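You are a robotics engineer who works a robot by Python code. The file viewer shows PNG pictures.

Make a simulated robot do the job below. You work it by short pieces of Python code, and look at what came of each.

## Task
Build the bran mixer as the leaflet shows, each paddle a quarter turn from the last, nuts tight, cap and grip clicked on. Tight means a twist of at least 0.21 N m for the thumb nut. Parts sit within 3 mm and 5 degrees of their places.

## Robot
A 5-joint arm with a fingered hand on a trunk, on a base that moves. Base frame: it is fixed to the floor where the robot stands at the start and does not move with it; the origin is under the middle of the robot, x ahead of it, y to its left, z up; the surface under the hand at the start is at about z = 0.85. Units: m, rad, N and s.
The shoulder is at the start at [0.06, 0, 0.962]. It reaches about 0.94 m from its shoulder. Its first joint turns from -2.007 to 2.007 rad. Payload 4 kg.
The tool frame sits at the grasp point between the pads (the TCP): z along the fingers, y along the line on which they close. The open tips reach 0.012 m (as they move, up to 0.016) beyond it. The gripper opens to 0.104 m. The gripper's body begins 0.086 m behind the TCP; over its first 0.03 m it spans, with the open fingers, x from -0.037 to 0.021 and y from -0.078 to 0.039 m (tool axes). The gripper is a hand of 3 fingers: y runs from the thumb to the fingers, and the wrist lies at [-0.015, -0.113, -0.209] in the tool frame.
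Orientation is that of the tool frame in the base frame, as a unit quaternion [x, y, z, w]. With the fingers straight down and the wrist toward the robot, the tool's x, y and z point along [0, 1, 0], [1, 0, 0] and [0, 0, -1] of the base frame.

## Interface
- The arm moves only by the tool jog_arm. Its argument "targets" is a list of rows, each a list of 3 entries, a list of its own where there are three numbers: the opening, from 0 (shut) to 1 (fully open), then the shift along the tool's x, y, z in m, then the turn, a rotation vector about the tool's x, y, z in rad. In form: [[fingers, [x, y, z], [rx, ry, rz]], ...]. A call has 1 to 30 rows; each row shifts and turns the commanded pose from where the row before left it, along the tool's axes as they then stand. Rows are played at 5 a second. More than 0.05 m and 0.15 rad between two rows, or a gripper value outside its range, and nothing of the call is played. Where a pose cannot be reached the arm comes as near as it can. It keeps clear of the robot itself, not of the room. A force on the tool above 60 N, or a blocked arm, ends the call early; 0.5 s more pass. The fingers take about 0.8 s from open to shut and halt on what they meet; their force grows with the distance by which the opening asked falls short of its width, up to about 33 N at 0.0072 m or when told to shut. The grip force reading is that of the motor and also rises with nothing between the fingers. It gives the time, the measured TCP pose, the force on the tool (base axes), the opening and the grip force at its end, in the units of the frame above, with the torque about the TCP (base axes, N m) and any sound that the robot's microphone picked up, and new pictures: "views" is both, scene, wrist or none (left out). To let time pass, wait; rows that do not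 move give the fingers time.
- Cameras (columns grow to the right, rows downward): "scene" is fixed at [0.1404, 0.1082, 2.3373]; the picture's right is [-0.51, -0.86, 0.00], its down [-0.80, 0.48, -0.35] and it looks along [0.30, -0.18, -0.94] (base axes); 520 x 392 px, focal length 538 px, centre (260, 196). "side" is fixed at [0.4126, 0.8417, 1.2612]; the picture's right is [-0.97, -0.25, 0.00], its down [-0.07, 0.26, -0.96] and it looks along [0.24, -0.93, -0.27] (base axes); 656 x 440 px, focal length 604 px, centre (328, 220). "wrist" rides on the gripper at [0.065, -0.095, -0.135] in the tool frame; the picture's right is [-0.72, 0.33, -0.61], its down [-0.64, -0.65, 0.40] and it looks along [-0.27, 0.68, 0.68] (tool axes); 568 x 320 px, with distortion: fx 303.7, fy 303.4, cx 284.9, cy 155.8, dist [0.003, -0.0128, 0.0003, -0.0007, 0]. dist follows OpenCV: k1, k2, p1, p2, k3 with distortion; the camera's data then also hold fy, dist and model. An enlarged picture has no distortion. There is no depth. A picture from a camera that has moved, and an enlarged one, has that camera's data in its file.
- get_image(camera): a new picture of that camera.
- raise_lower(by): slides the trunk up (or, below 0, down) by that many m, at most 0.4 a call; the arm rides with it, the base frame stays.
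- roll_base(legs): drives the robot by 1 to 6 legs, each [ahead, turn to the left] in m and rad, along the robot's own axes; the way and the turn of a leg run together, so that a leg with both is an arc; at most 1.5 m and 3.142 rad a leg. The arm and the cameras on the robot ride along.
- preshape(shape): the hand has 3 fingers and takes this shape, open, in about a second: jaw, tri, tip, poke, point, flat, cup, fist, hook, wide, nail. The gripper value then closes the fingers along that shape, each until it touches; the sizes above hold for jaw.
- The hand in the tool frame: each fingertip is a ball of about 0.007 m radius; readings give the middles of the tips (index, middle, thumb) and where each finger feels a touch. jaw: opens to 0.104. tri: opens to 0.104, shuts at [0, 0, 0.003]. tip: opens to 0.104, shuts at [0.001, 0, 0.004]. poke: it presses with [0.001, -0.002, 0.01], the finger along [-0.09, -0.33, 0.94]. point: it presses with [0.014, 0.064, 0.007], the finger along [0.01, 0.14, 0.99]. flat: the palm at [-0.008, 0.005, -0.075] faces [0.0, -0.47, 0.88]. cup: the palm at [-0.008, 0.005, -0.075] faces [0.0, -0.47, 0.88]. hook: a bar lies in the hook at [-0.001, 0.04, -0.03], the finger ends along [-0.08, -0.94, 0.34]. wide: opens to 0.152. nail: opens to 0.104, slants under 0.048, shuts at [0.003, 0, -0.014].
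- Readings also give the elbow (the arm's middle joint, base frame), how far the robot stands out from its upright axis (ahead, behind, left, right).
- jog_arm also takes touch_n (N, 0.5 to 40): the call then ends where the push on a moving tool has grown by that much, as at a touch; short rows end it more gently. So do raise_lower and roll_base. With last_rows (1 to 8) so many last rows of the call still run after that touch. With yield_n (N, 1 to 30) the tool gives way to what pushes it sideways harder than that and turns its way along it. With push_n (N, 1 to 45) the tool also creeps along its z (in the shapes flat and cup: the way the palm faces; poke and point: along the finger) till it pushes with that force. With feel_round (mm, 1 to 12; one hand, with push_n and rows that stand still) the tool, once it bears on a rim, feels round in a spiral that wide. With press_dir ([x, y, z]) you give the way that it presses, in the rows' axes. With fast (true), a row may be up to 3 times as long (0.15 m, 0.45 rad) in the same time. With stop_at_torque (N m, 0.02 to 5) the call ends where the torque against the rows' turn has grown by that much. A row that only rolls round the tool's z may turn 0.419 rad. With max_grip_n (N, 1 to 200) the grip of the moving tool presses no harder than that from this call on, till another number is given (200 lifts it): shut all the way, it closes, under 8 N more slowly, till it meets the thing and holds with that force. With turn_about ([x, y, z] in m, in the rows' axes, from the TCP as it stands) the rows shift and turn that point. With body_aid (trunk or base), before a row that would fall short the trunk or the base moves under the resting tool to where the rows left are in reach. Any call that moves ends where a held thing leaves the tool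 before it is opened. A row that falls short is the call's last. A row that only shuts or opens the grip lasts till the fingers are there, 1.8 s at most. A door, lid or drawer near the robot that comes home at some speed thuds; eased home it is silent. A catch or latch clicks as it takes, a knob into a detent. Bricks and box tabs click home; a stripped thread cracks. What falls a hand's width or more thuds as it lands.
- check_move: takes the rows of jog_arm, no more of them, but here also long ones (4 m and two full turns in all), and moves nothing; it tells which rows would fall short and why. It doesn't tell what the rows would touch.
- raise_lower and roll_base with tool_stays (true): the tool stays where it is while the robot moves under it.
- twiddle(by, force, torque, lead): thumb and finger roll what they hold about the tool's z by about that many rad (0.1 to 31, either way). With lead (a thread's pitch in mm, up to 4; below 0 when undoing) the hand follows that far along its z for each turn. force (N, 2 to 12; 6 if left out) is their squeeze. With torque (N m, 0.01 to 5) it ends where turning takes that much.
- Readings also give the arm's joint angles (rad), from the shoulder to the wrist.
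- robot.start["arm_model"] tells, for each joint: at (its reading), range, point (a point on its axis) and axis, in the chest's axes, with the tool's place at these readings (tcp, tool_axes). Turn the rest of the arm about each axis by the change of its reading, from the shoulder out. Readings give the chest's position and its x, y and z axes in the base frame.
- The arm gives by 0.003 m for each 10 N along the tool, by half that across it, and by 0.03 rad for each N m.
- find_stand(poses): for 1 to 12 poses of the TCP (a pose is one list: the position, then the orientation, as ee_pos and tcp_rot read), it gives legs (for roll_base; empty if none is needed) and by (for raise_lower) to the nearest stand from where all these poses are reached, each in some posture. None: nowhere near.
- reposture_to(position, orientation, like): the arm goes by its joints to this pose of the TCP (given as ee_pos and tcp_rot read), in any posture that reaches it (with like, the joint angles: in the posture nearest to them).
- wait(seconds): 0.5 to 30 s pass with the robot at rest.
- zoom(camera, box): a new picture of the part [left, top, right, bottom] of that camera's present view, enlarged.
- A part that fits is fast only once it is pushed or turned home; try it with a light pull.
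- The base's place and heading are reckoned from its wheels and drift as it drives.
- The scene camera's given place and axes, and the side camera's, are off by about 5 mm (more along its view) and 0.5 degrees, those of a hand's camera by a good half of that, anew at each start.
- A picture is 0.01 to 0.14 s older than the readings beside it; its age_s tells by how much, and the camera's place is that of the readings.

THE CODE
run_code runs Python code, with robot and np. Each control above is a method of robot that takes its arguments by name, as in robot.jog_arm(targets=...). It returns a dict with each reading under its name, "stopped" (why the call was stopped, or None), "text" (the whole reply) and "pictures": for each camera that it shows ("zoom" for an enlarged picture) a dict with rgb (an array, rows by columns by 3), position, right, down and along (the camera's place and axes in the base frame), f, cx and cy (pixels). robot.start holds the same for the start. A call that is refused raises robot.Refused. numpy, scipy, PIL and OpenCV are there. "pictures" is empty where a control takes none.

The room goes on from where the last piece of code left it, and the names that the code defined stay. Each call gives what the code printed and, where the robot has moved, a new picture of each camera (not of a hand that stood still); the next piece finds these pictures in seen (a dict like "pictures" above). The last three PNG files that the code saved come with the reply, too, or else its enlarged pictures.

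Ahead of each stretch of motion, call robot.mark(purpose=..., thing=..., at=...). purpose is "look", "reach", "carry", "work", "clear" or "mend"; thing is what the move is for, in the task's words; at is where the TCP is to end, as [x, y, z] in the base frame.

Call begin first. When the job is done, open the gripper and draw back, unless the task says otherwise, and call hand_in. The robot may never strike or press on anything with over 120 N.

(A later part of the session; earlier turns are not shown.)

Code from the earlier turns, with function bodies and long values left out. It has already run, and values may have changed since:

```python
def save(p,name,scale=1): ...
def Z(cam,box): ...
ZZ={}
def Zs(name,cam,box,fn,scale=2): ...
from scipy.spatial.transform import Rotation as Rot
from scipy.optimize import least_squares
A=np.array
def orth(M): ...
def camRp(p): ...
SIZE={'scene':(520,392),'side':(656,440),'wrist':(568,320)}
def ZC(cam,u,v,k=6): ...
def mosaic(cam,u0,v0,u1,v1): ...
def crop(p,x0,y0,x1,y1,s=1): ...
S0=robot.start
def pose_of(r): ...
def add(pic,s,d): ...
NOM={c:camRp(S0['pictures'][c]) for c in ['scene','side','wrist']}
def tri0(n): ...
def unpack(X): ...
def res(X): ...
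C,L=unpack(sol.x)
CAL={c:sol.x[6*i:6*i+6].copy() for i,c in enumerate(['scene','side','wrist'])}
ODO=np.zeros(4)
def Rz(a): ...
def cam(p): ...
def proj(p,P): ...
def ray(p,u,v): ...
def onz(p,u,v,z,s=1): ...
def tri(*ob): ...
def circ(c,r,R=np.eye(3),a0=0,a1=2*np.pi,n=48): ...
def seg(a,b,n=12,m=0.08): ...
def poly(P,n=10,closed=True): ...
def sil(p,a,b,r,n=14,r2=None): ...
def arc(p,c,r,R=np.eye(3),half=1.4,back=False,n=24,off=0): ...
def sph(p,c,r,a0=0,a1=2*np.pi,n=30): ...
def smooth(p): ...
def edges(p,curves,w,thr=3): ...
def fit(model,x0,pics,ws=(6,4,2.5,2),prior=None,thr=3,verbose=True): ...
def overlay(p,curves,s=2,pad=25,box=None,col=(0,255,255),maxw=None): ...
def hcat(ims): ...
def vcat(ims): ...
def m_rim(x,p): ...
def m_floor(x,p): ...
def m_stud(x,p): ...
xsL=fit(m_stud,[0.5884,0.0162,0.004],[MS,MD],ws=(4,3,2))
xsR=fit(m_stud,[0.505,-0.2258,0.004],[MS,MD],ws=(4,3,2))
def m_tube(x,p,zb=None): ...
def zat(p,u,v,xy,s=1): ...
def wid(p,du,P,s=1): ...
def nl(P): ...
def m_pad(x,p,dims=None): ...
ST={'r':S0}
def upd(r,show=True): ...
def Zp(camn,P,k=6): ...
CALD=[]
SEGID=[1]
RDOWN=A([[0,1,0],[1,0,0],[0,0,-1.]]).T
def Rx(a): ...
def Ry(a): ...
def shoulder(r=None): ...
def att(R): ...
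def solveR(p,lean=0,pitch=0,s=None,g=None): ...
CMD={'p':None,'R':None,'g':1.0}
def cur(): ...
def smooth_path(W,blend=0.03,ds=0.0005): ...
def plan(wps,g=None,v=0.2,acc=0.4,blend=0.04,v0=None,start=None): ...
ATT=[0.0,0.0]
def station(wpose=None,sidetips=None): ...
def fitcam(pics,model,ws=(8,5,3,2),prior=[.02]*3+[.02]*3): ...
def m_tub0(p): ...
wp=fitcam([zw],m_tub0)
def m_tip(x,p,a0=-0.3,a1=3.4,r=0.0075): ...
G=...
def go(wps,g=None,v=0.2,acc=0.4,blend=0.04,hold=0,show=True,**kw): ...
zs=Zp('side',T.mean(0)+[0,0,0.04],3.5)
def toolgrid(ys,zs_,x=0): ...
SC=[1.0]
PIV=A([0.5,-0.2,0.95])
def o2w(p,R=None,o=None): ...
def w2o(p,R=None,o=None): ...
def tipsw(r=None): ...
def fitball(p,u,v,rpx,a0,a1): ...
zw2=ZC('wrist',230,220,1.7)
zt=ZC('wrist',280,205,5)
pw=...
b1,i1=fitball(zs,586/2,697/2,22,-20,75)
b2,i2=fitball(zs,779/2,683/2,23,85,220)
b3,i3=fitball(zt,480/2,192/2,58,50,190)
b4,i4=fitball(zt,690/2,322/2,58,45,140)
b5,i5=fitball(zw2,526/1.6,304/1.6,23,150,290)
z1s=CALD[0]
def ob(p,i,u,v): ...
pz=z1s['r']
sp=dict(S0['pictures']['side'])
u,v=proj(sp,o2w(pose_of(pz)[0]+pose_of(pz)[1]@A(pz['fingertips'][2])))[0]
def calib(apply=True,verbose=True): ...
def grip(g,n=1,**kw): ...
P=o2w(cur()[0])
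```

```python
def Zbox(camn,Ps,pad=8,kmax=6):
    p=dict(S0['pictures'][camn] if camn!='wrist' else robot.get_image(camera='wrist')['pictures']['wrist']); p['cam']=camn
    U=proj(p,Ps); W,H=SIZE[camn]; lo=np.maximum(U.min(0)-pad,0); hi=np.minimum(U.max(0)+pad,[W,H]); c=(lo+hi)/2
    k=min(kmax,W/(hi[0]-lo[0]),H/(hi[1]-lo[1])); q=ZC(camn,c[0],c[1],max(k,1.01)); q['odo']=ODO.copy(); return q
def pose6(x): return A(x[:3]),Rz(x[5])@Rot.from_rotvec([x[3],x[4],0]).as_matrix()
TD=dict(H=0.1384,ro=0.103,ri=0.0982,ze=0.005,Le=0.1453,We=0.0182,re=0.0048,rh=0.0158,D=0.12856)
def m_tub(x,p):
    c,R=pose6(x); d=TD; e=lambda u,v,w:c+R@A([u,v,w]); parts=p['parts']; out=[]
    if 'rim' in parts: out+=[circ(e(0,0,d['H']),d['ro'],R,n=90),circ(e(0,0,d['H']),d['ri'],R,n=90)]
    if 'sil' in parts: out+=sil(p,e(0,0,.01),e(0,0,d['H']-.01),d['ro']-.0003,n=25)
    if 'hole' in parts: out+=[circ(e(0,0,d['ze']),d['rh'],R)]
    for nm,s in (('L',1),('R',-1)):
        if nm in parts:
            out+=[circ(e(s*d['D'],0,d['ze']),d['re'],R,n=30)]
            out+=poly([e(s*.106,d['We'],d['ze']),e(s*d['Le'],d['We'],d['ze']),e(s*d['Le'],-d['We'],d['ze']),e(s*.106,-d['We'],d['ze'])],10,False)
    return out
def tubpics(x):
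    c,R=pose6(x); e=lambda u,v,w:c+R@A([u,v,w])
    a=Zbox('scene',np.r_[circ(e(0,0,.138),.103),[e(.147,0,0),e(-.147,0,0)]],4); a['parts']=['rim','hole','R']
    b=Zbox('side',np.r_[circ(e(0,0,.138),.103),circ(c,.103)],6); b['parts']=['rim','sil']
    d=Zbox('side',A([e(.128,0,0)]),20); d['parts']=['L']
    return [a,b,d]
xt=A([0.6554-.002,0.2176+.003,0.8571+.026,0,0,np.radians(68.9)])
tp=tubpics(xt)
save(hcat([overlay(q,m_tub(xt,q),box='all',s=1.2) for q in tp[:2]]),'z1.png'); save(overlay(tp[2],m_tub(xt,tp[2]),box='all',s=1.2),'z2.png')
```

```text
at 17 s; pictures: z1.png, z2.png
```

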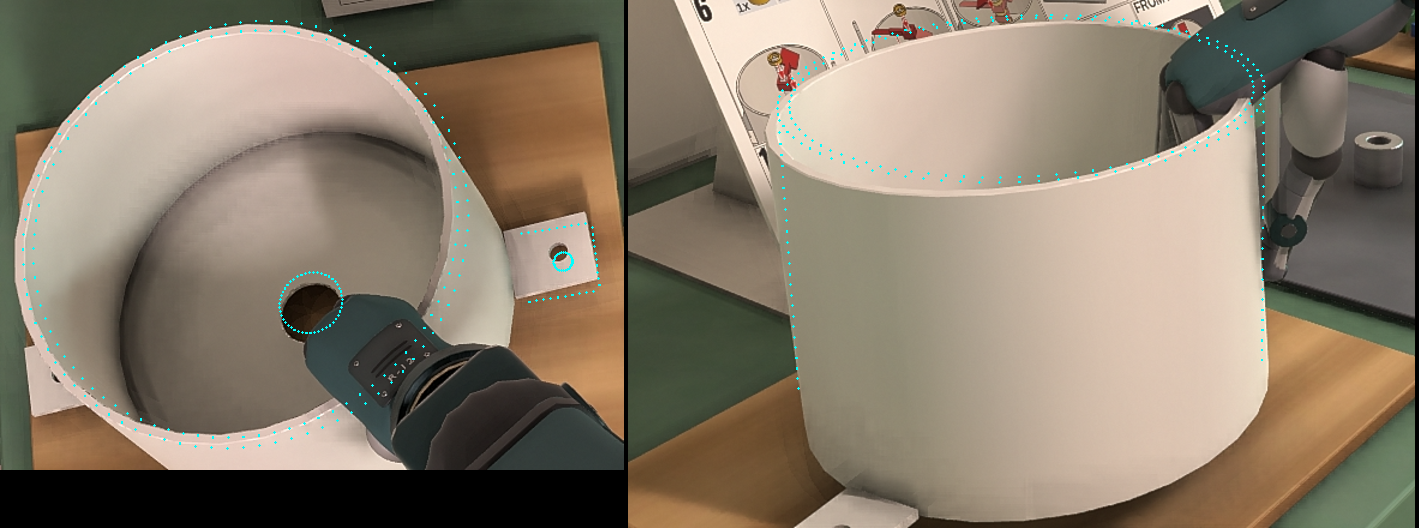

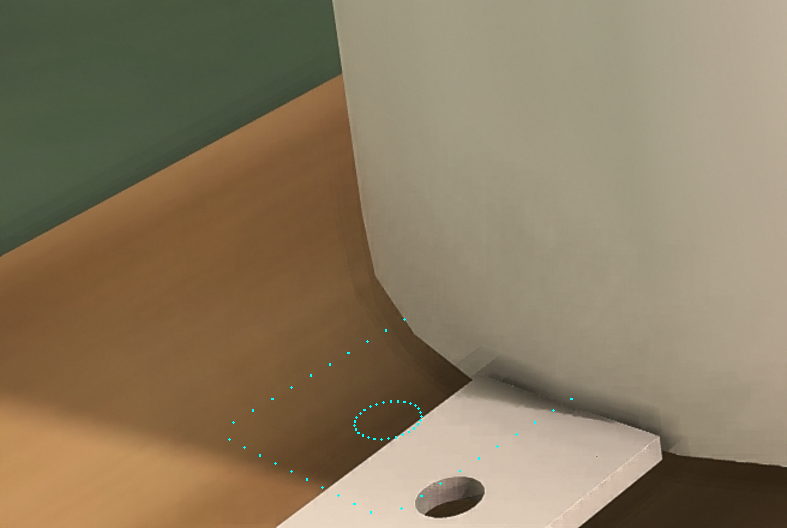

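```python
def pnp(x0,pts,posef=pose6):
    def r_(x):
        c,R=posef(x); return np.concatenate([proj(p,c+R@A(X))[0]-A(uv) for p,X,uv in pts])
    s=least_squares(r_,x0,x_scale=0.001); print('pnp res',s.fun.round(1)); return s.x
s_=1.2
xt=pnp(xt,[(tp[0],[-TD['D'],0,.005],A([558,252])/s_),(tp[0],[0,0,.005],A([312,314])/s_),(tp[0],[0,0,.1384],A([235,235])/s_),(tp[2],[TD['D'],0,.005],A([450,497])/s_),(tp[1],[0,0,.1384],A([1010-628,105])/s_)])
xt=fit(m_tub,xt,tp,ws=(6,4,2.5,2)); print(xt,np.degrees(xt[3:]))
save(hcat([overlay(q,m_tub(xt,q),box='all',s=1.2) for q in tp[:2]]),'z1.png'); save(overlay(tp[2],m_tub(xt,tp[2]),box='all',s=1.2),'z2.png')
def inhand(c,R):
    p,Rt=o2w(*cur()); return Rt.T@(c-p),Rt.T@R
IH=inhand(*pose6(xt)); print(IH)
def levelatt(Rih):
    "lean,pitch that make the held thing's z vertical"
    s=least_squares(lambda a:(Rx(a[0])@Ry(a[1])@RDOWN@Rih[:,2])[:2],[0,0]); return s.x
print(np.degrees(levelatt(IH[1])))
```

```text
pnp res [ 0.6  0.3 -0.9 -0.7  0.4 -2.8 -0.7  2.2  3.8 -5.1]
fit n ['264/288', '185/230', '45/60'] med 0.5 inl 0.75
[0.6494 0.2229 0.8806 0.0519 0.0371 1.272 ] [ 2.9749  2.125  72.8813]
(array([0.0038, 0.0946, 0.06  ]), array([[ 0.8644,  0.5028,  0.0066],
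       [ 0.5016, -0.8631,  0.0579],
       [ 0.0348, -0.0467, -0.9983]]))
[ 0.378  -3.3178]
at 17 s; pictures: z1.png, z2.png
```

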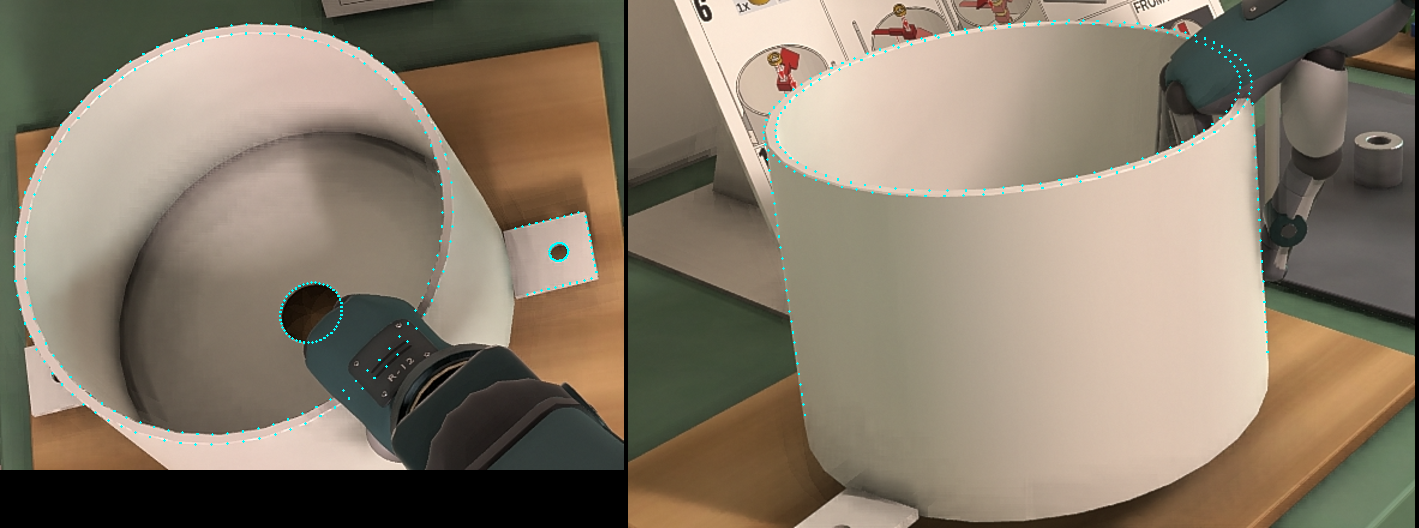

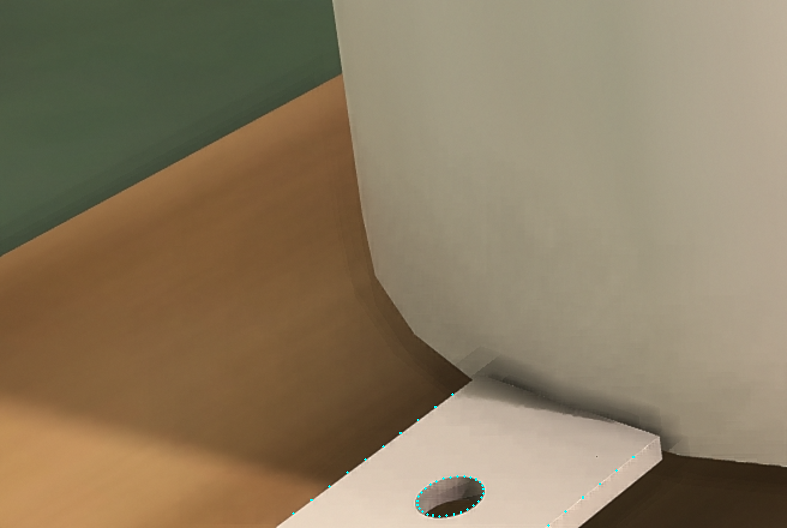

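```python
SLw=A([xsL[0],xsL[1],1.038]); SRw=A([xsR[0],xsR[1],1.038]); CB=(SLw+SRw)/2; CB[2]=0; YB=np.arctan2(*(SLw-SRw)[1::-1]); print(CB,np.degrees(YB))
def place_pose(ih,target,lean,pitch,s=None):
    "TCP (world) that puts the in-hand origin at target; returns p,Robj(world)"
    p=A(target,float).copy()
    for i in range(8):
        R=Rz(ODO[3])@solveR(w2o(p),lean,pitch,s); p=A(target)-R@ih[0]
    return p,R@ih[1]
def yaw_of(R): return np.arctan2(R[1,0],R[0,0])
def wrap(a): return (a+np.pi)%(2*np.pi)-np.pi
la=levelatt(IH[1]); h=A(ST['r']['chest axes'][0])*[1,1,0]
from scipy.optimize import brentq
d=brentq(lambda d:wrap(yaw_of(place_pose(IH,CB+[0,0,1.05],*la,s=shoulder()+h*d)[1])-YB),-0.6,-0.1); print('drive',d,'shoulder nl',nl(shoulder()+h*d))
pp,_=place_pose(IH,CB+[0,0,1.062],*la,s=shoulder()+h*d); print(pp,'before drive',pp-h*d,o2w(cur()[0]))
ATT[:]=la
P=o2w(cur()[0]); Q=pp-h*d
go([P+[0,0,0.1],Q],v=0.12,acc=0.25,hold=2)
c,R=o2w(*cur()); c=c+R@IH[0]; R=R@IH[1]
def x_of(c,R):
    y=yaw_of(R); v=Rot.from_matrix(Rz(-y)@R).as_rotvec(); return A([*c,v[0],v[1],y+v[2]])
xt=x_of(c,R); tp=tubpics(xt); print(xt,np.degrees(xt[3:]))
xt=fit(m_tub,xt,tp,ws=(10,6,4,2.5,2)); print(xt,np.degrees(xt[3:])); IH=inhand(*pose6(xt)); print(IH[0],np.degrees(levelatt(IH[1])))
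save(hcat([overlay(q,m_tub(xt,q),box='all',s=0.9) for q in tp]),'z1.png')
```

```text
[ 0.5465 -0.1049  0.    ] 71.12949034531708
drive -0.3333300326868067 shoulder nl [-0.0027 -0.2728]
[ 0.4513 -0.1282  1.1164] before drive [0.5686 0.1839 1.1164] [0.5585 0.1979 0.9412]
t 19.4 stop None | pw [0.5676 0.1845 1.1165] F [-0.1, 0.5, -6.0] M [-0.12, 0.53, 0.02] gap 0.0 gf 32.7
    mean force: [-0.29, 0.46, -5.22] | fingertips: [[0.0059, 0.0041, 0.0046], [-0.0094, 0.0063, 0.0026], [-0.0001, -0.0071, 0.0029]] | touch: [[0.0052, 0.0002, 0.0045], [-0.0103, 0.0011, 0.0029], [-0.0008, -0.002, 0.0027]] | joints allow a turn about the tool's z of: [0.0, 0.0]
    rows 12 err mm [-0.9  0.6  0.1] deg [-0.11 -0.23  0.1 ] att [11.13  0.23 -3.52]
[ 0.6631  0.2076  1.0624 -0.0044  0.0005  1.2406] [-0.2535  0.0276 71.0838]
fit n ['264/288', '200/230', '59/60'] med 0.49 inl 0.77
[0.6631 0.2072 1.0599 0.0068 0.0053 1.2355] [ 0.3908  0.3016 70.7911]
[0.0034 0.0944 0.0625] [ 0.2884 -4.0129]
at 19 s; pictures: scene, wrist, side, z1.png
```

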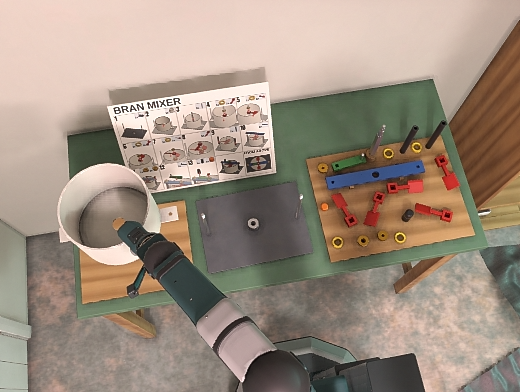

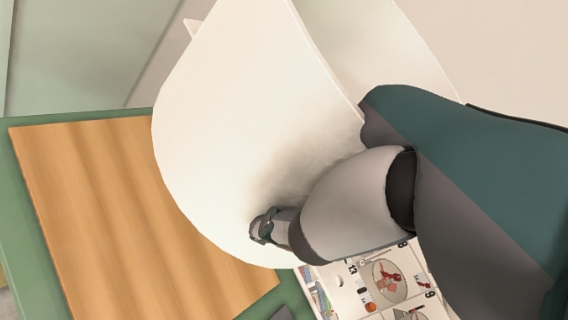

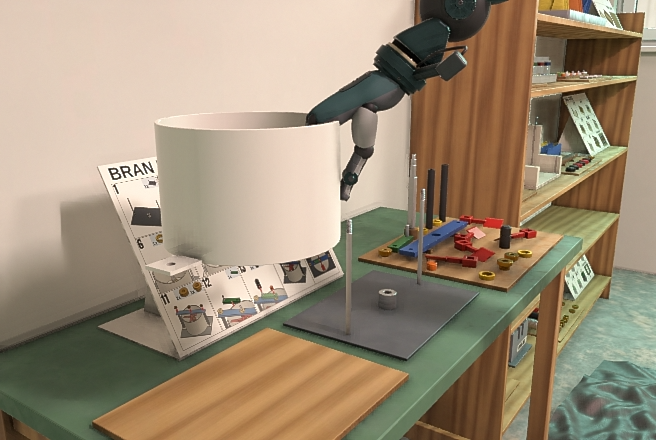

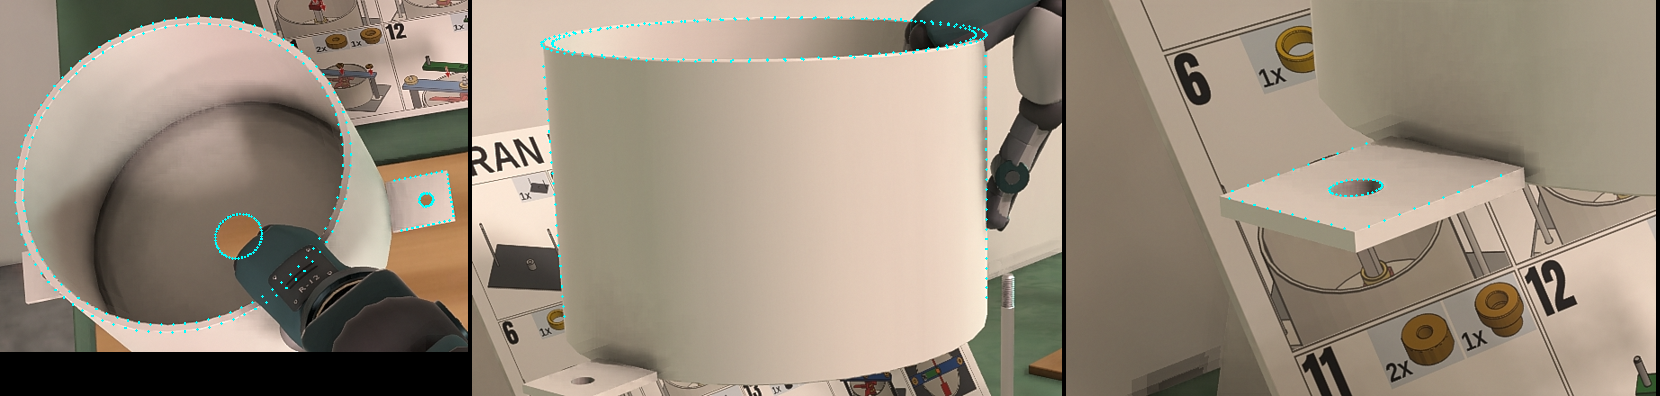

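```python
la=levelatt(IH[1])
d=brentq(lambda d:wrap(yaw_of(place_pose(IH,CB+[0,0,1.05],*la,s=shoulder()+h*d)[1])-YB),-0.6,-0.1); print('drive',d)
r=upd(robot.roll_base(legs=[[float(d),0]])); print(r['robot x, y, heading'],r['chest position'],r['chest axes'])
SEGID[0]=2
def meas_tub(ws=(10,6,4,2.5,2)):
    global xt,tp,IH
    c,R=o2w(*cur()); c=c+R@IH[0]; R=R@IH[1]; x0=x_of(c,R); tp=tubpics(x0)
    xt=fit(m_tub,x0,tp,ws=ws); print('pred',x0[:3],np.degrees(x0[3:]),'meas',xt[:3],np.degrees(xt[3:])); IH=inhand(*pose6(xt))
    c,R=pose6(xt); eL=c+R@A([TD['D'],0,0]); eR=c+R@A([-TD['D'],0,0])
    print('ears-studs mm L',((eL-SLw)*1000).round(1),'R',((eR-SRw)*1000).round(1),'level att',np.degrees(levelatt(IH[1])))
    save(hcat([overlay(q,m_tub(xt,q),box='all',s=0.9) for q in tp]),'z1.png')
meas_tub((16,10,6,4,2.5,2))
```

```text
drive -0.3347514942795255
t 21.9 stop None | pw [ 0.4515 -0.1303  1.1161] F [-0.2, -1.5, -5.4] M [-0.06, 0.5, -0.07] gap 0.0 gf 32.5
    fingertips: [[0.0059, 0.0041, 0.0046], [-0.0094, 0.0063, 0.0026], [-0.0001, -0.0071, 0.0029]] | touch: [[0.0063, 0.0012, 0.0041], [-0.0096, 0.0008, 0.0019], [0.0009, -0.0016, 0.0026]]
[-0.1154, -0.3146, 1.22] [-0.1166, -0.3139, 1.1805] [[0.3473, 0.9378, 0.0002], [-0.9378, 0.3473, 0.0004], [0.0003, -0.0003, 1.0]]
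fit n ['264/288', '202/230', '60/60'] med 0.52 inl 0.73
pred [ 0.5467 -0.1069  1.0594] [ 0.4235  0.4221 71.2722] meas [ 0.5465 -0.1078  1.0598] [ 0.644   0.4519 69.2838]
ears-studs mm L [ 3.9 -4.3 20.8] R [-3.9 -1.5 22.8] level att [ 0.1749 -4.2197]
at 22 s; pictures: scene, wrist, side, z1.png
```

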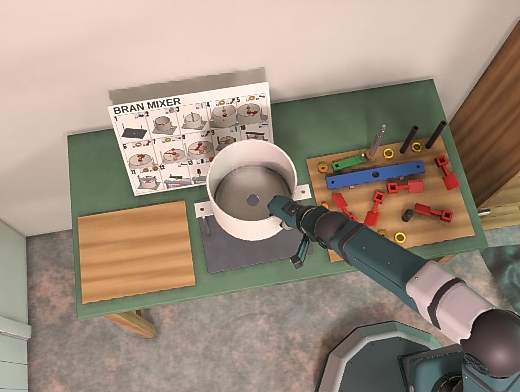

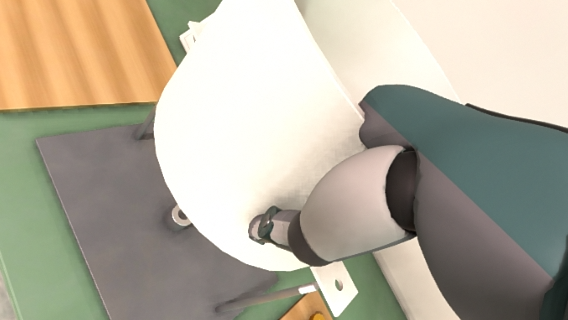

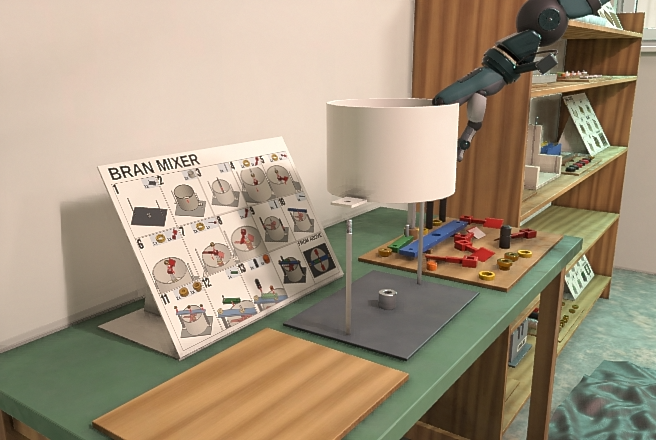

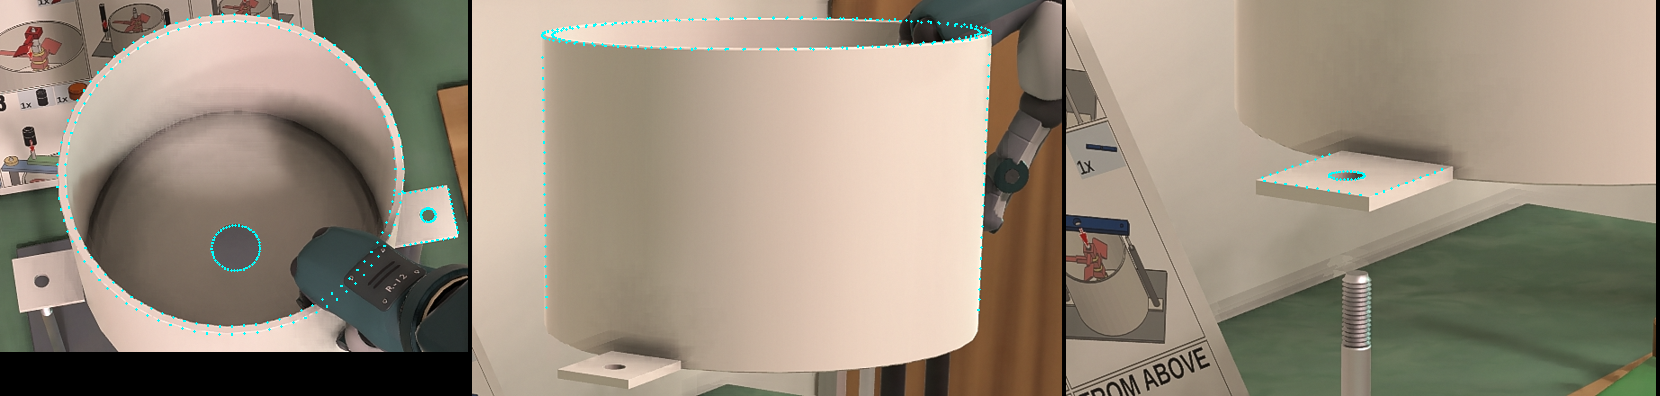

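```python
def tubpics(x):
    c,R=pose6(x); e=lambda u,v,w:c+R@A([u,v,w])
    a=Zbox('scene',np.r_[circ(e(0,0,.138),.103),[e(.147,0,0),e(-.147,0,0)]],4); a['parts']=['rim','hole','R','L']
    b=Zbox('side',np.r_[circ(e(0,0,.138),.103),circ(c,.103)],6); b['parts']=['rim','sil']
    d=Zbox('side',A([e(.128,0,0)]),20); d['parts']=['L']
    return [a,b,d]
meas_tub((4,2.5,2))
def yaw_att(ih,target,yaw,lean0,pitch):
    f=lambda l:wrap(yaw_of(place_pose(ih,target,l,pitch)[1])-yaw)
    return brentq(f,lean0-0.15,lean0+0.15)
la=levelatt(IH[1]); tg=CB+[0,0,1.045]; ln=yaw_att(IH,tg,YB,*la); pp,Ro=place_pose(IH,tg,ln,la[1]); print(np.degrees([ln,*la]),pp,Ro[2])
ATT[:]=[ln,la[1]]
go([pp],v=0.03,hold=2)
meas_tub((6,4,2.5,2))
```

```text
fit n ['328/348', '200/230', '60/60'] med 0.52 inl 0.76
pred [ 0.5465 -0.1078  1.0598] [ 0.644   0.4519 69.2838] meas [ 0.5466 -0.1075  1.0596] [ 0.6924  0.3202 69.3929]
ears-studs mm L [ 3.7 -3.9 20.9] R [-3.6 -1.3 22.4] level att [ 0.0393 -4.1901]
[-1.3319  0.0393 -4.1901] [ 0.4511 -0.1294  1.1002] [-0.0202 -0.0128  0.9997]
t 23.4 stop None | pw [ 0.4501 -0.1298  1.1004] F [0.8, 0.1, -4.9] M [-0.13, 0.53, 0.01] gap 0.0 gf 33.1
    mean force: [-0.21, 0.1, -5.65] | fingertips: [[0.0059, 0.0041, 0.0046], [-0.0094, 0.0063, 0.0026], [-0.0001, -0.0071, 0.0029]] | touch: [[0.006, -0.0002, 0.0038], [-0.0104, 0.0006, 0.003], [0.0011, -0.0019, 0.0026]] | joints allow a turn about the tool's z of: [0.0, 0.0]
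    rows 6 err mm [-1.1 -0.4  0.1] deg [ 0.16  0.28 -0.24] att [13.13 -1.11 -3.95]
fit n ['332/348', '197/230', '60/60'] med 0.48 inl 0.78
pred [ 0.5453 -0.1055  1.0447] [-0.4127  1.0964 70.9044] meas [ 0.5462 -0.1039  1.0442] [-0.4252  1.1971 71.8814]
ears-studs mm L [-1.9  1.5  3.6] R [1.3 0.5 8.9] level att [ 0.1357 -4.2122]
at 23 s; pictures: scene, wrist, side, z1.png
```

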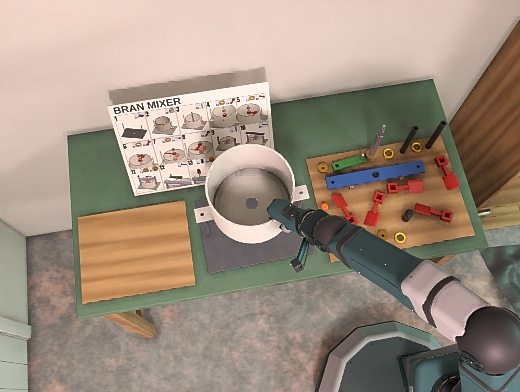

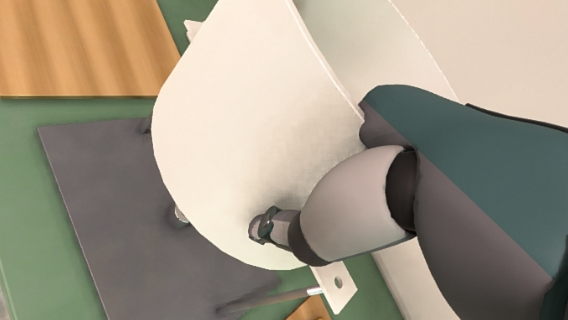

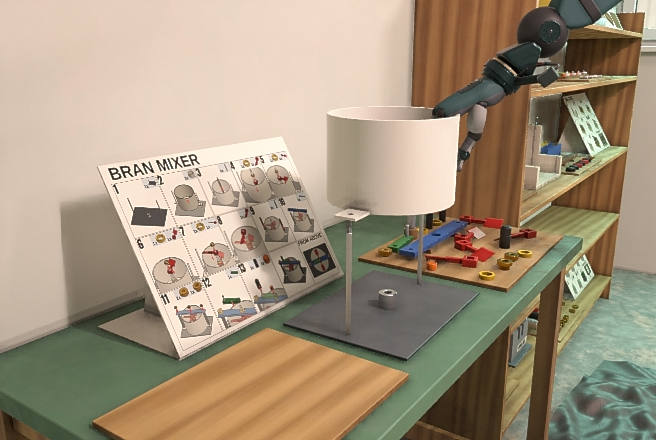

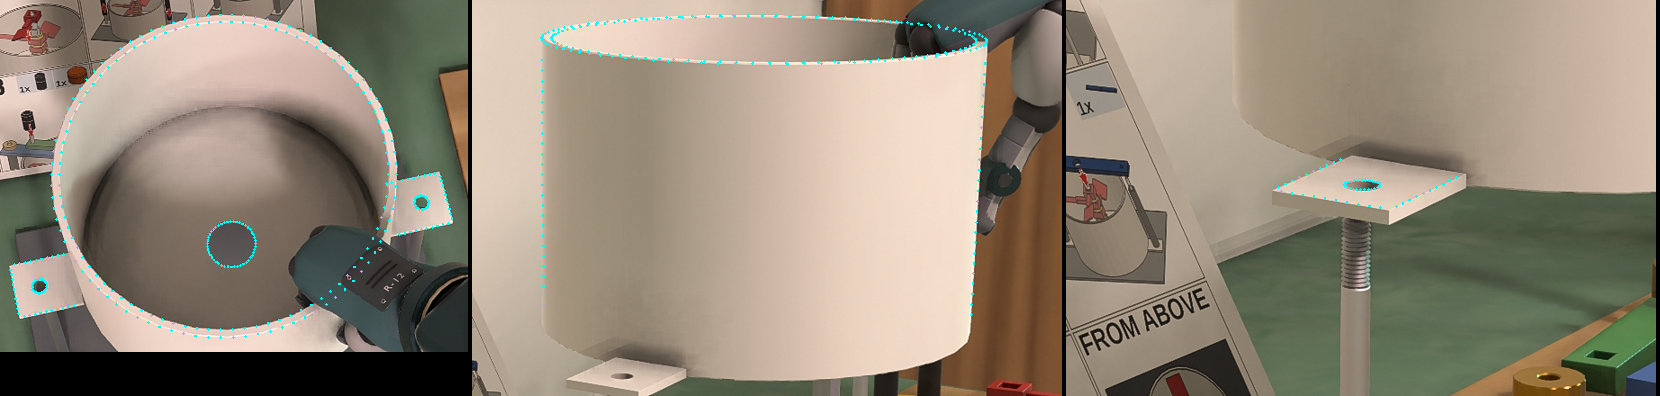

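```python
la=levelatt(IH[1]); tg=CB+[0,0,1.0415]; ln=yaw_att(IH,tg,YB+np.radians(0.1),*la); pp,Ro=place_pose(IH,tg,ln,la[1]); print(np.degrees([ln,*la]),pp,Ro[2])
ATT[:]=[ln,la[1]]
go([pp],v=0.01,hold=2)
meas_tub((6,4,2.5,2))
```

```text
[-0.6108  0.1357 -4.2122] [ 0.45   -0.1302  1.0971] [-0.0111 -0.0068  0.9999]
t 24.5 stop None | pw [ 0.4498 -0.1289  1.0965] F [0.6, -0.2, -5.1] M [-0.11, 0.51, -0.01] gap 0.0 gf 32.7
    mean force: [0.21, 0.01, -5.14] | fingertips: [[0.0059, 0.0041, 0.0046], [-0.0094, 0.0063, 0.0026], [-0.0001, -0.0071, 0.0029]] | touch: [[0.0057, 0.0004, 0.0044], [-0.0101, 0.0003, 0.0034], [0.001, -0.0023, 0.0031]] | joints allow a turn about the tool's z of: [0.0, 0.0]
    rows 5 err mm [-0.2  1.3 -0.6] deg [-0.11  0.11  0.09] att [12.57 -0.69 -4.08]
fit n ['331/348', '195/230', '60/60'] med 0.46 inl 0.8
pred [ 0.5462 -0.1035  1.0407] [-0.3205  0.7766 71.3234] meas [ 0.5467 -0.1044  1.0407] [-0.3145  0.7267 71.1572]
ears-studs mm L [0.1 0.5 1.1] R [0.2 0.5 4.3] level att [ 0.0896 -4.1935]
at 25 s; pictures: scene, wrist, side, z1.png
```

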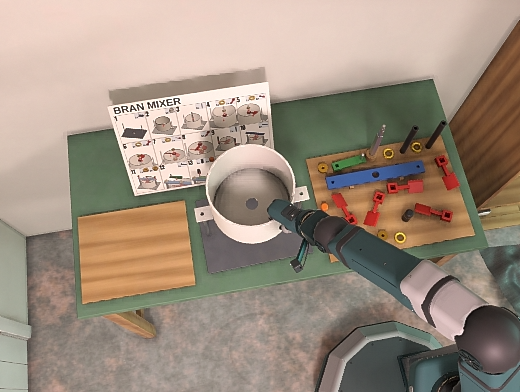

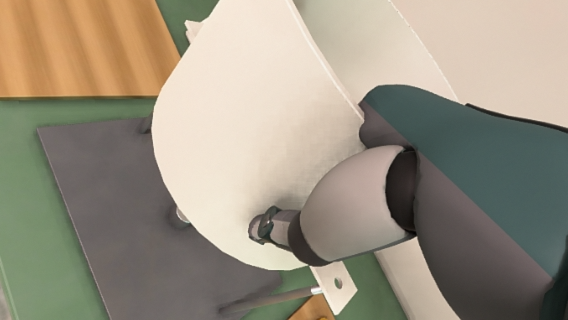

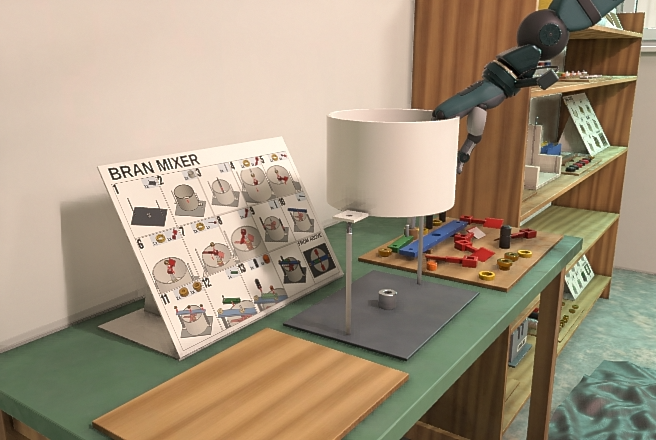

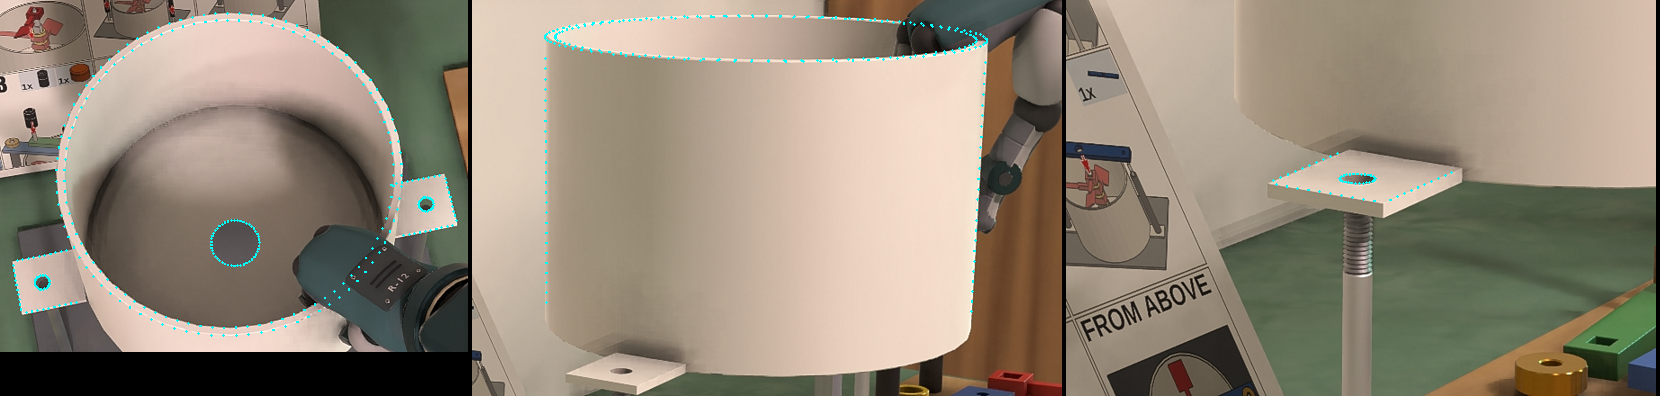

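```python
def shift(dw,v=0.03,g=None,hold=0,n=None,acc=0.3,show=True,**kw):
    "pure shift by a world vector"
    p,R=cur(); d=R.T@Rz(-ODO[3])@A(dw,float)/SC[0]; Lt=np.linalg.norm(d)+1e-12; g0=CMD['g']; g=g0 if g is None else g
    vp=min(v,np.sqrt(Lt*acc)); T=Lt/vp+vp/acc; ta=vp/acc; n=max(int(np.ceil(T/0.2)),1) if n is None else n
    S=lambda t:0.5*acc*t*t if t<ta else (Lt-0.5*acc*(T-t)**2 if t>T-ta else 0.5*acc*ta*ta+vp*(t-ta))
    s=np.diff([S(T*k/n) for k in range(n+1)])/Lt
    rows=[[g,[float(x) for x in d*k],[0,0,0]] for k in s]+[[g,[0,0,0],[0,0,0]]]*hold
    r=upd(robot.jog_arm(targets=rows,**kw),show); CMD['g']=g
    if show: print('    moved mm',((o2w(cur()[0])-o2w(p))*1000).round(1),'att',np.degrees(att(cur()[1])).round(2))
    return r
r=shift([0,0,-0.03],v=0.015,hold=2,touch_n=4)
meas_tub((6,4,2.5,2))
```

```text
t 27.5 stop None | pw [ 0.4504 -0.1297  1.0671] F [0.4, -0.1, -5.4] M [-0.12, 0.49, -0.01] gap 0.0 gf 33.4
    mean force: [0.05, 0.02, -5.21] | fingertips: [[0.0072, 0.0038, 0.0038], [-0.0094, 0.0063, 0.0026], [0.0013, -0.007, 0.0032]] | touch: [[0.0059, -0.0003, 0.004], [-0.0093, 0.0011, 0.0024], [0.0006, -0.0024, 0.0026]] | joints allow a turn about the tool's z of: [0.0, 0.0]
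    moved mm [  0.6  -0.8 -29.4] att [12.57 -0.69 -4.08]
fit n ['318/348', '200/230', '58/60'] med 0.45 inl 0.79
pred [ 0.5473 -0.1052  1.0113] [-0.3145  0.7267 71.1572] meas [ 0.5462 -0.1039  1.0102] [ 0.0626  0.7099 71.1133]
ears-studs mm L [ -0.3   0.9 -29.4] R [ -0.4   1.  -26.2] level att [-0.1223 -4.5066]
at 27 s; pictures: scene, wrist, side, z1.png
```

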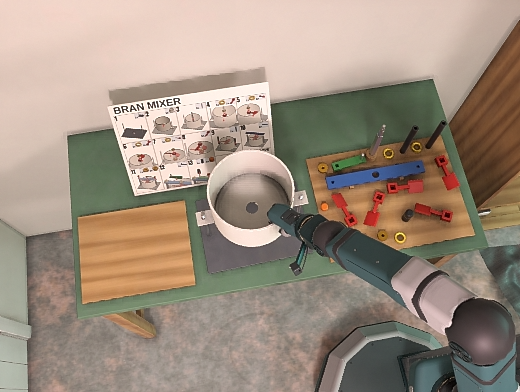

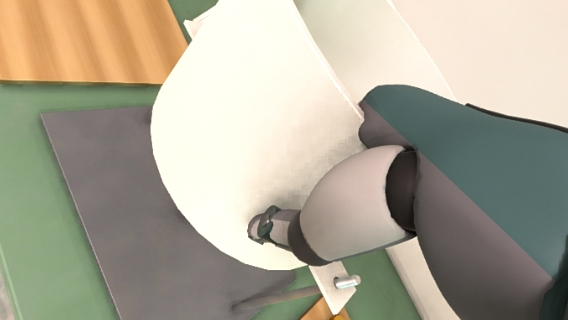

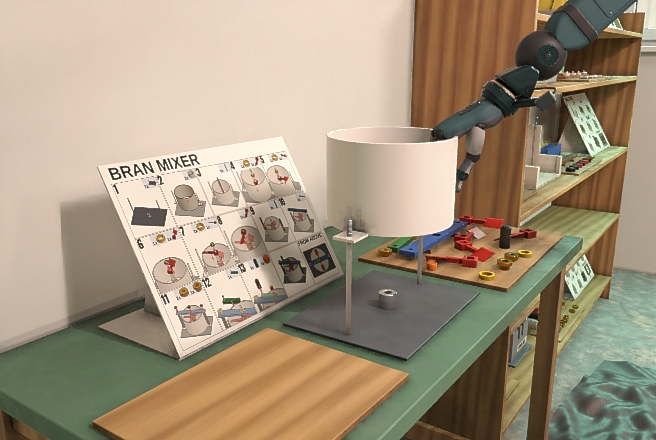

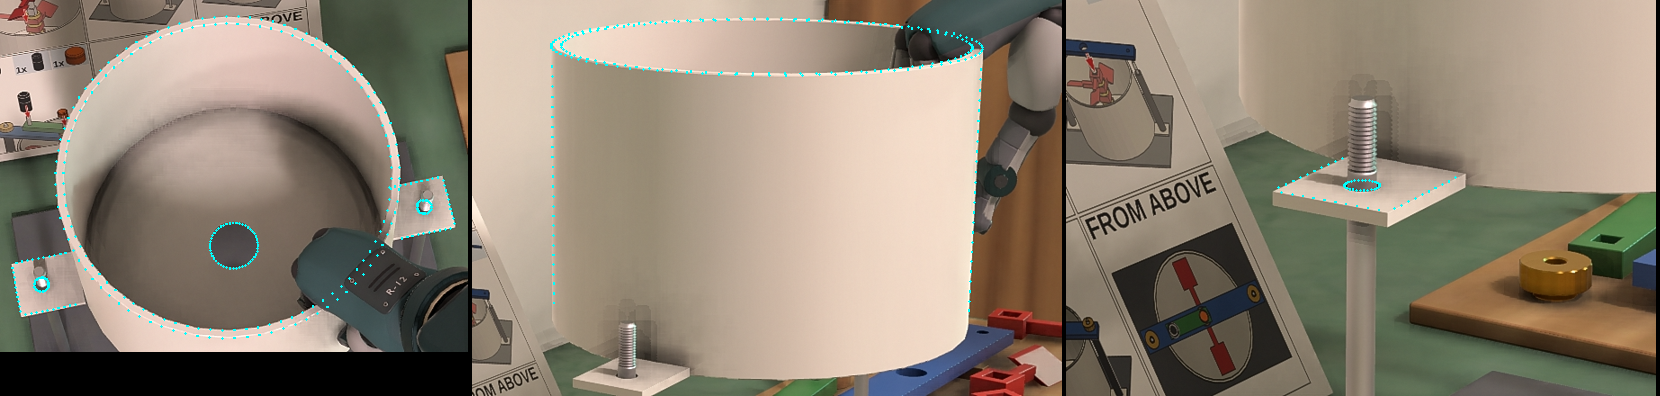

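```python
r=shift([0.0002,-0.0006,-0.120],v=0.06)
r=shift([0,0,-0.040],v=0.02,touch_n=5)
meas_tub((6,4,2.5,2))
```

```text
t 30.3 stop None | pw [ 0.4509 -0.1303  0.9475] F [-1.3, 0.2, -6.1] M [-0.12, 0.6, 0.01] gap 0.0 gf 33.4
    fingertips: [[0.0063, 0.0042, 0.0049], [-0.0094, 0.0063, 0.0026], [0.0013, -0.007, 0.0032]] | touch: [[0.0063, -0.0006, 0.0042], [-0.0098, 0.0016, 0.0035], [0.001, -0.0024, 0.0028]] | joints allow a turn about the tool's z of: [0.0, 0.0]
    moved mm [   0.5   -0.6 -119.6] att [12.56 -0.75 -4.56]
t 31.8 stop stopped in row 5: the force on the tool changed by as much as was asked; the commanded pose now lies on the row's line, as far along as the tool got | pw [ 0.4514 -0.1293  0.9378] F [-0.1, 1.1, -3.1] M [-0.12, 0.45, 0.06] gap 0.0 gf 32.6
    fingertips: [[0.0063, 0.0042, 0.0049], [-0.0094, 0.0063, 0.0026], [0.0013, -0.007, 0.0032]] | touch: [[0.0068, -0.0003, 0.0043], [-0.0097, 0.0012, 0.003], [0.0022, -0.0019, 0.0028]] | joints allow a turn about the tool's z of: [0.0, 0.0] | stopped in row 5: the force on the tool changed by as much as was asked; the commanded pose now lies on the row's line, as far along as the tool got
    moved mm [ 0.5  1.  -9.7] att [12.65 -0.63 -4.91]
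fit n ['314/348', '182/230', '55/60'] med 0.43 inl 0.85
pred [ 0.5479 -0.1031  0.8823] [-0.6042  0.2196 71.2064] meas [ 0.5472 -0.1042  0.8813] [ 0.1388  0.4298 71.0245]
ears-studs mm L [   0.8    0.6 -157.7] R [   0.4    0.8 -155.8] level att [-0.3336 -5.2505]
at 32 s; pictures: scene, wrist, side, z1.png
```

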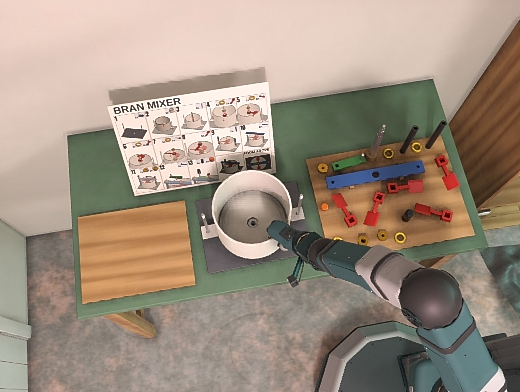

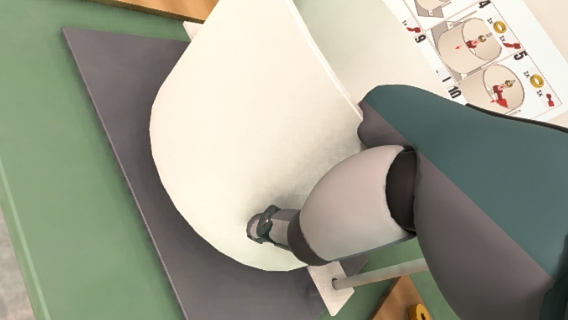

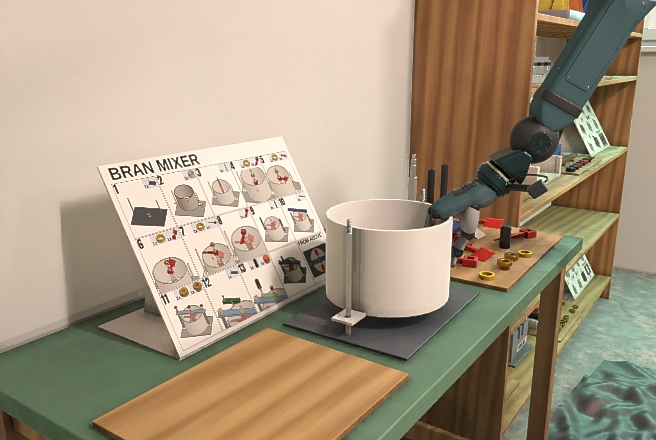

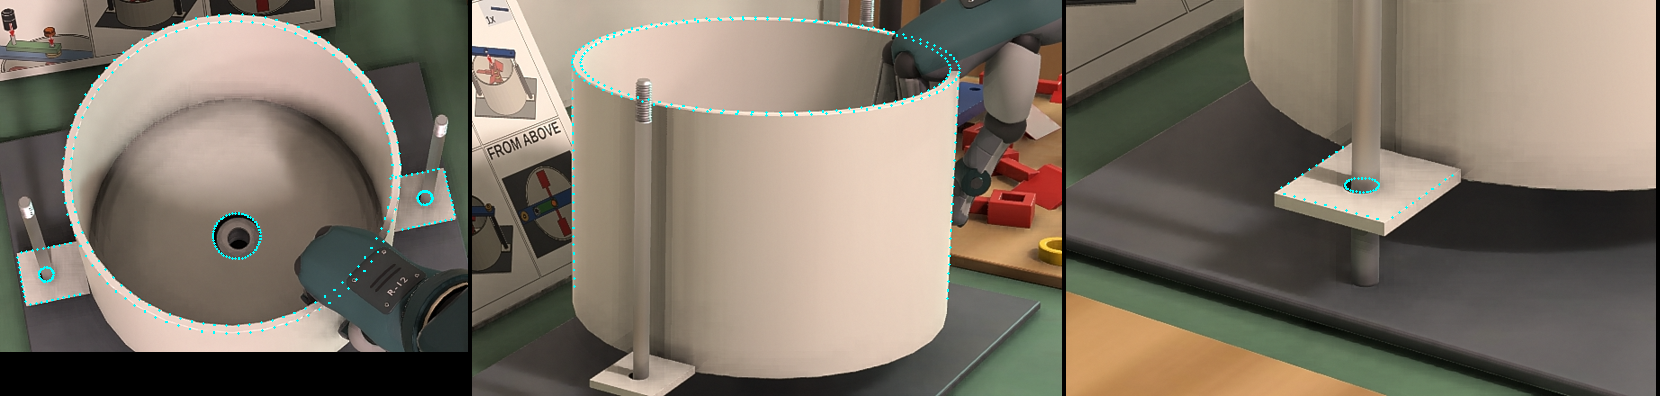

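```python
r=shift([-0.0010,-0.0009,0.0003],n=1,hold=1)
r=shift([0,0,-0.030],v=0.02,touch_n=5)
meas_tub((6,4,2.5,2))
```

```text
t 32.4 stop None | pw [ 0.4502 -0.131   0.9381] F [0.4, 0.5, -5.2] M [-0.16, 0.54, 0.02] gap 0.0 gf 32.5
    fingertips: [[0.0063, 0.0042, 0.0049], [-0.0094, 0.0063, 0.0026], [0.0013, -0.007, 0.0032]] | touch: [[0.0072, 0.0, 0.0037], [-0.0099, 0.0003, 0.0029], [0.0014, -0.0018, 0.0028]] | joints allow a turn about the tool's z of: [0.0, 0.0]
    moved mm [-1.2 -1.7  0.3] att [12.56 -0.8  -4.31]
t 34.8 stop stopped in row 8: the force on the tool changed by as much as was asked; the commanded pose now lies on the row's line, as far along as the tool got | pw [ 0.4488 -0.129   0.9124] F [-0.6, -1.8, -3.3] M [0.01, 0.4, 0.0] gap 0.0 gf 32.8
    fingertips: [[0.0063, 0.0042, 0.0049], [-0.0094, 0.0063, 0.0026], [0.0001, -0.0059, 0.003]] | touch: [[0.0072, 0.001, 0.0041], [-0.0102, 0.0008, 0.0028], [0.0005, -0.002, 0.0032]] | joints allow a turn about the tool's z of: [0.0, 0.0] | stopped in row 8: the force on the tool changed by as much as was asked; the commanded pose now lies on the row's line, as far along as the tool got
    moved mm [ -1.4   2.  -25.7] att [12.57 -0.66 -4.49]
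fit n ['301/348', '183/230', '46/60'] med 0.38 inl 0.87
pred [ 0.5442 -0.1042  0.8552] [ 0.4736  0.6748 70.9323] meas [ 0.5463 -0.1037  0.8553] [ 0.166   0.0129 70.6247]
ears-studs mm L [   0.8    0.9 -182.7] R [  -1.3    1.6 -182.7] level att [-0.7352 -4.64  ]
at 35 s; pictures: scene, wrist, side, z1.png
```

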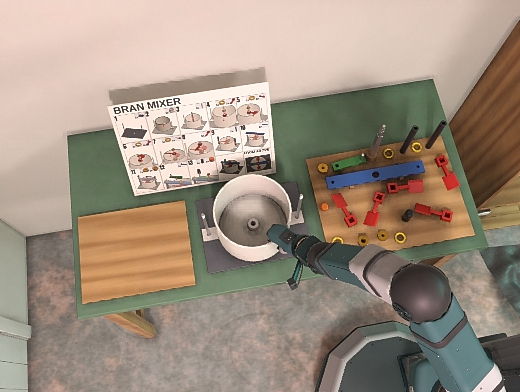

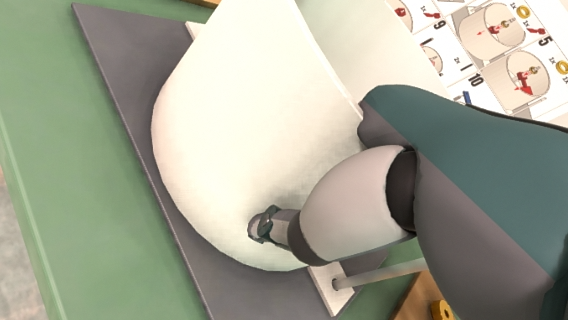

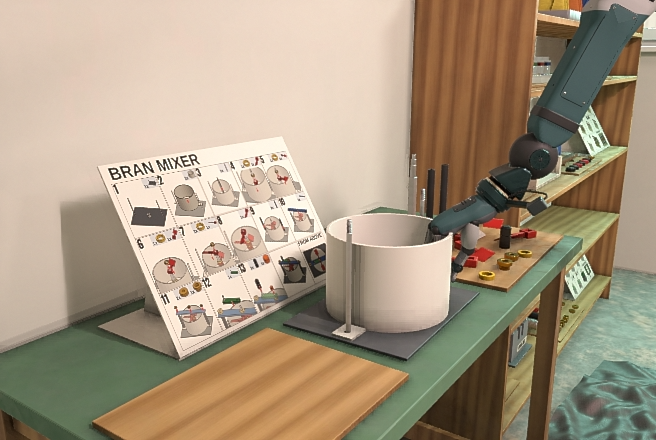

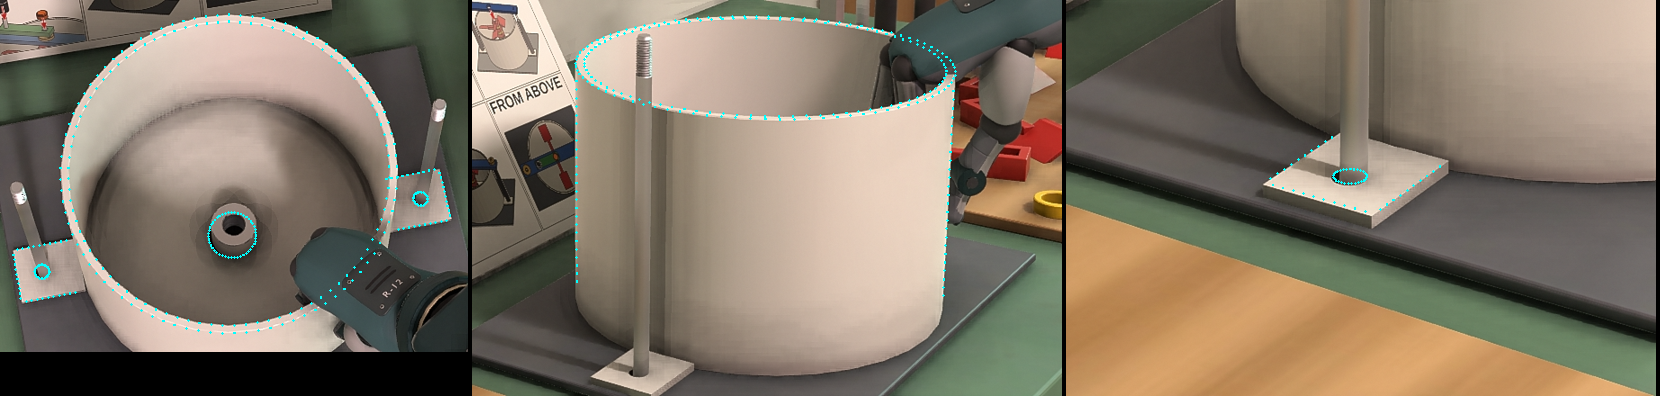

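```python
robot.mark(purpose='clear',thing='tub',at=[0.449,-0.129,1.05])
grip(0.3,2)
P=o2w(cur()[0]); SH0=A([L['sh'][0],L['sh'][1],0])
go([dict(p=P+[0,0,0.105]),],v=0.15,blend=0.03) if False else None
robot.mark(purpose='reach',thing='shaft',at=[float(SH0[0]),float(SH0[1]),0.993])
a0=list(ATT); ATT[:]=[0,0]
go([dict(p=[P[0],P[1],1.0],lean=a0[0],pitch=a0[1]),dict(p=[P[0],P[1],1.10]),dict(p=SH0+[0,0,1.11],g=0.4),dict(p=SH0+[0,0,1.075],g=0.4)],v=0.22,blend=0.05,hold=1)
```

```text
t 36.2 stop None | pw [ 0.4507 -0.131   0.9123] F [0.5, 1.9, 2.0] M [-0.11, 0.06, -0.02] gap 0.0326 gf 0.0
    mean force: [-0.07, 0.35, 0.19] | fingertips: [[0.006, 0.0234, 0.0041], [-0.011, 0.0217, 0.0042], [-0.0008, -0.0249, 0.0028]] | joints allow a turn about the tool's z of: [0.0, 0.0]
t 40.7 stop None | pw [ 0.5511 -0.5131  1.0732] F [-0.2, 0.9, 0.0] M [0.0, 0.01, -0.02] gap 0.0408 gf 0.0
    fingertips: [[0.0057, 0.0264, 0.0045], [-0.0109, 0.0273, 0.0042], [-0.0017, -0.0273, 0.0033]] | joints allow a turn about the tool's z of: [0.0, 0.0]
    rows 18 err mm [-2.6  0.6 -1.8] deg [ 0.    0.   -0.06] att [-22.75   0.     0.  ]
at 41 s; pictures: scene, wrist, side
```

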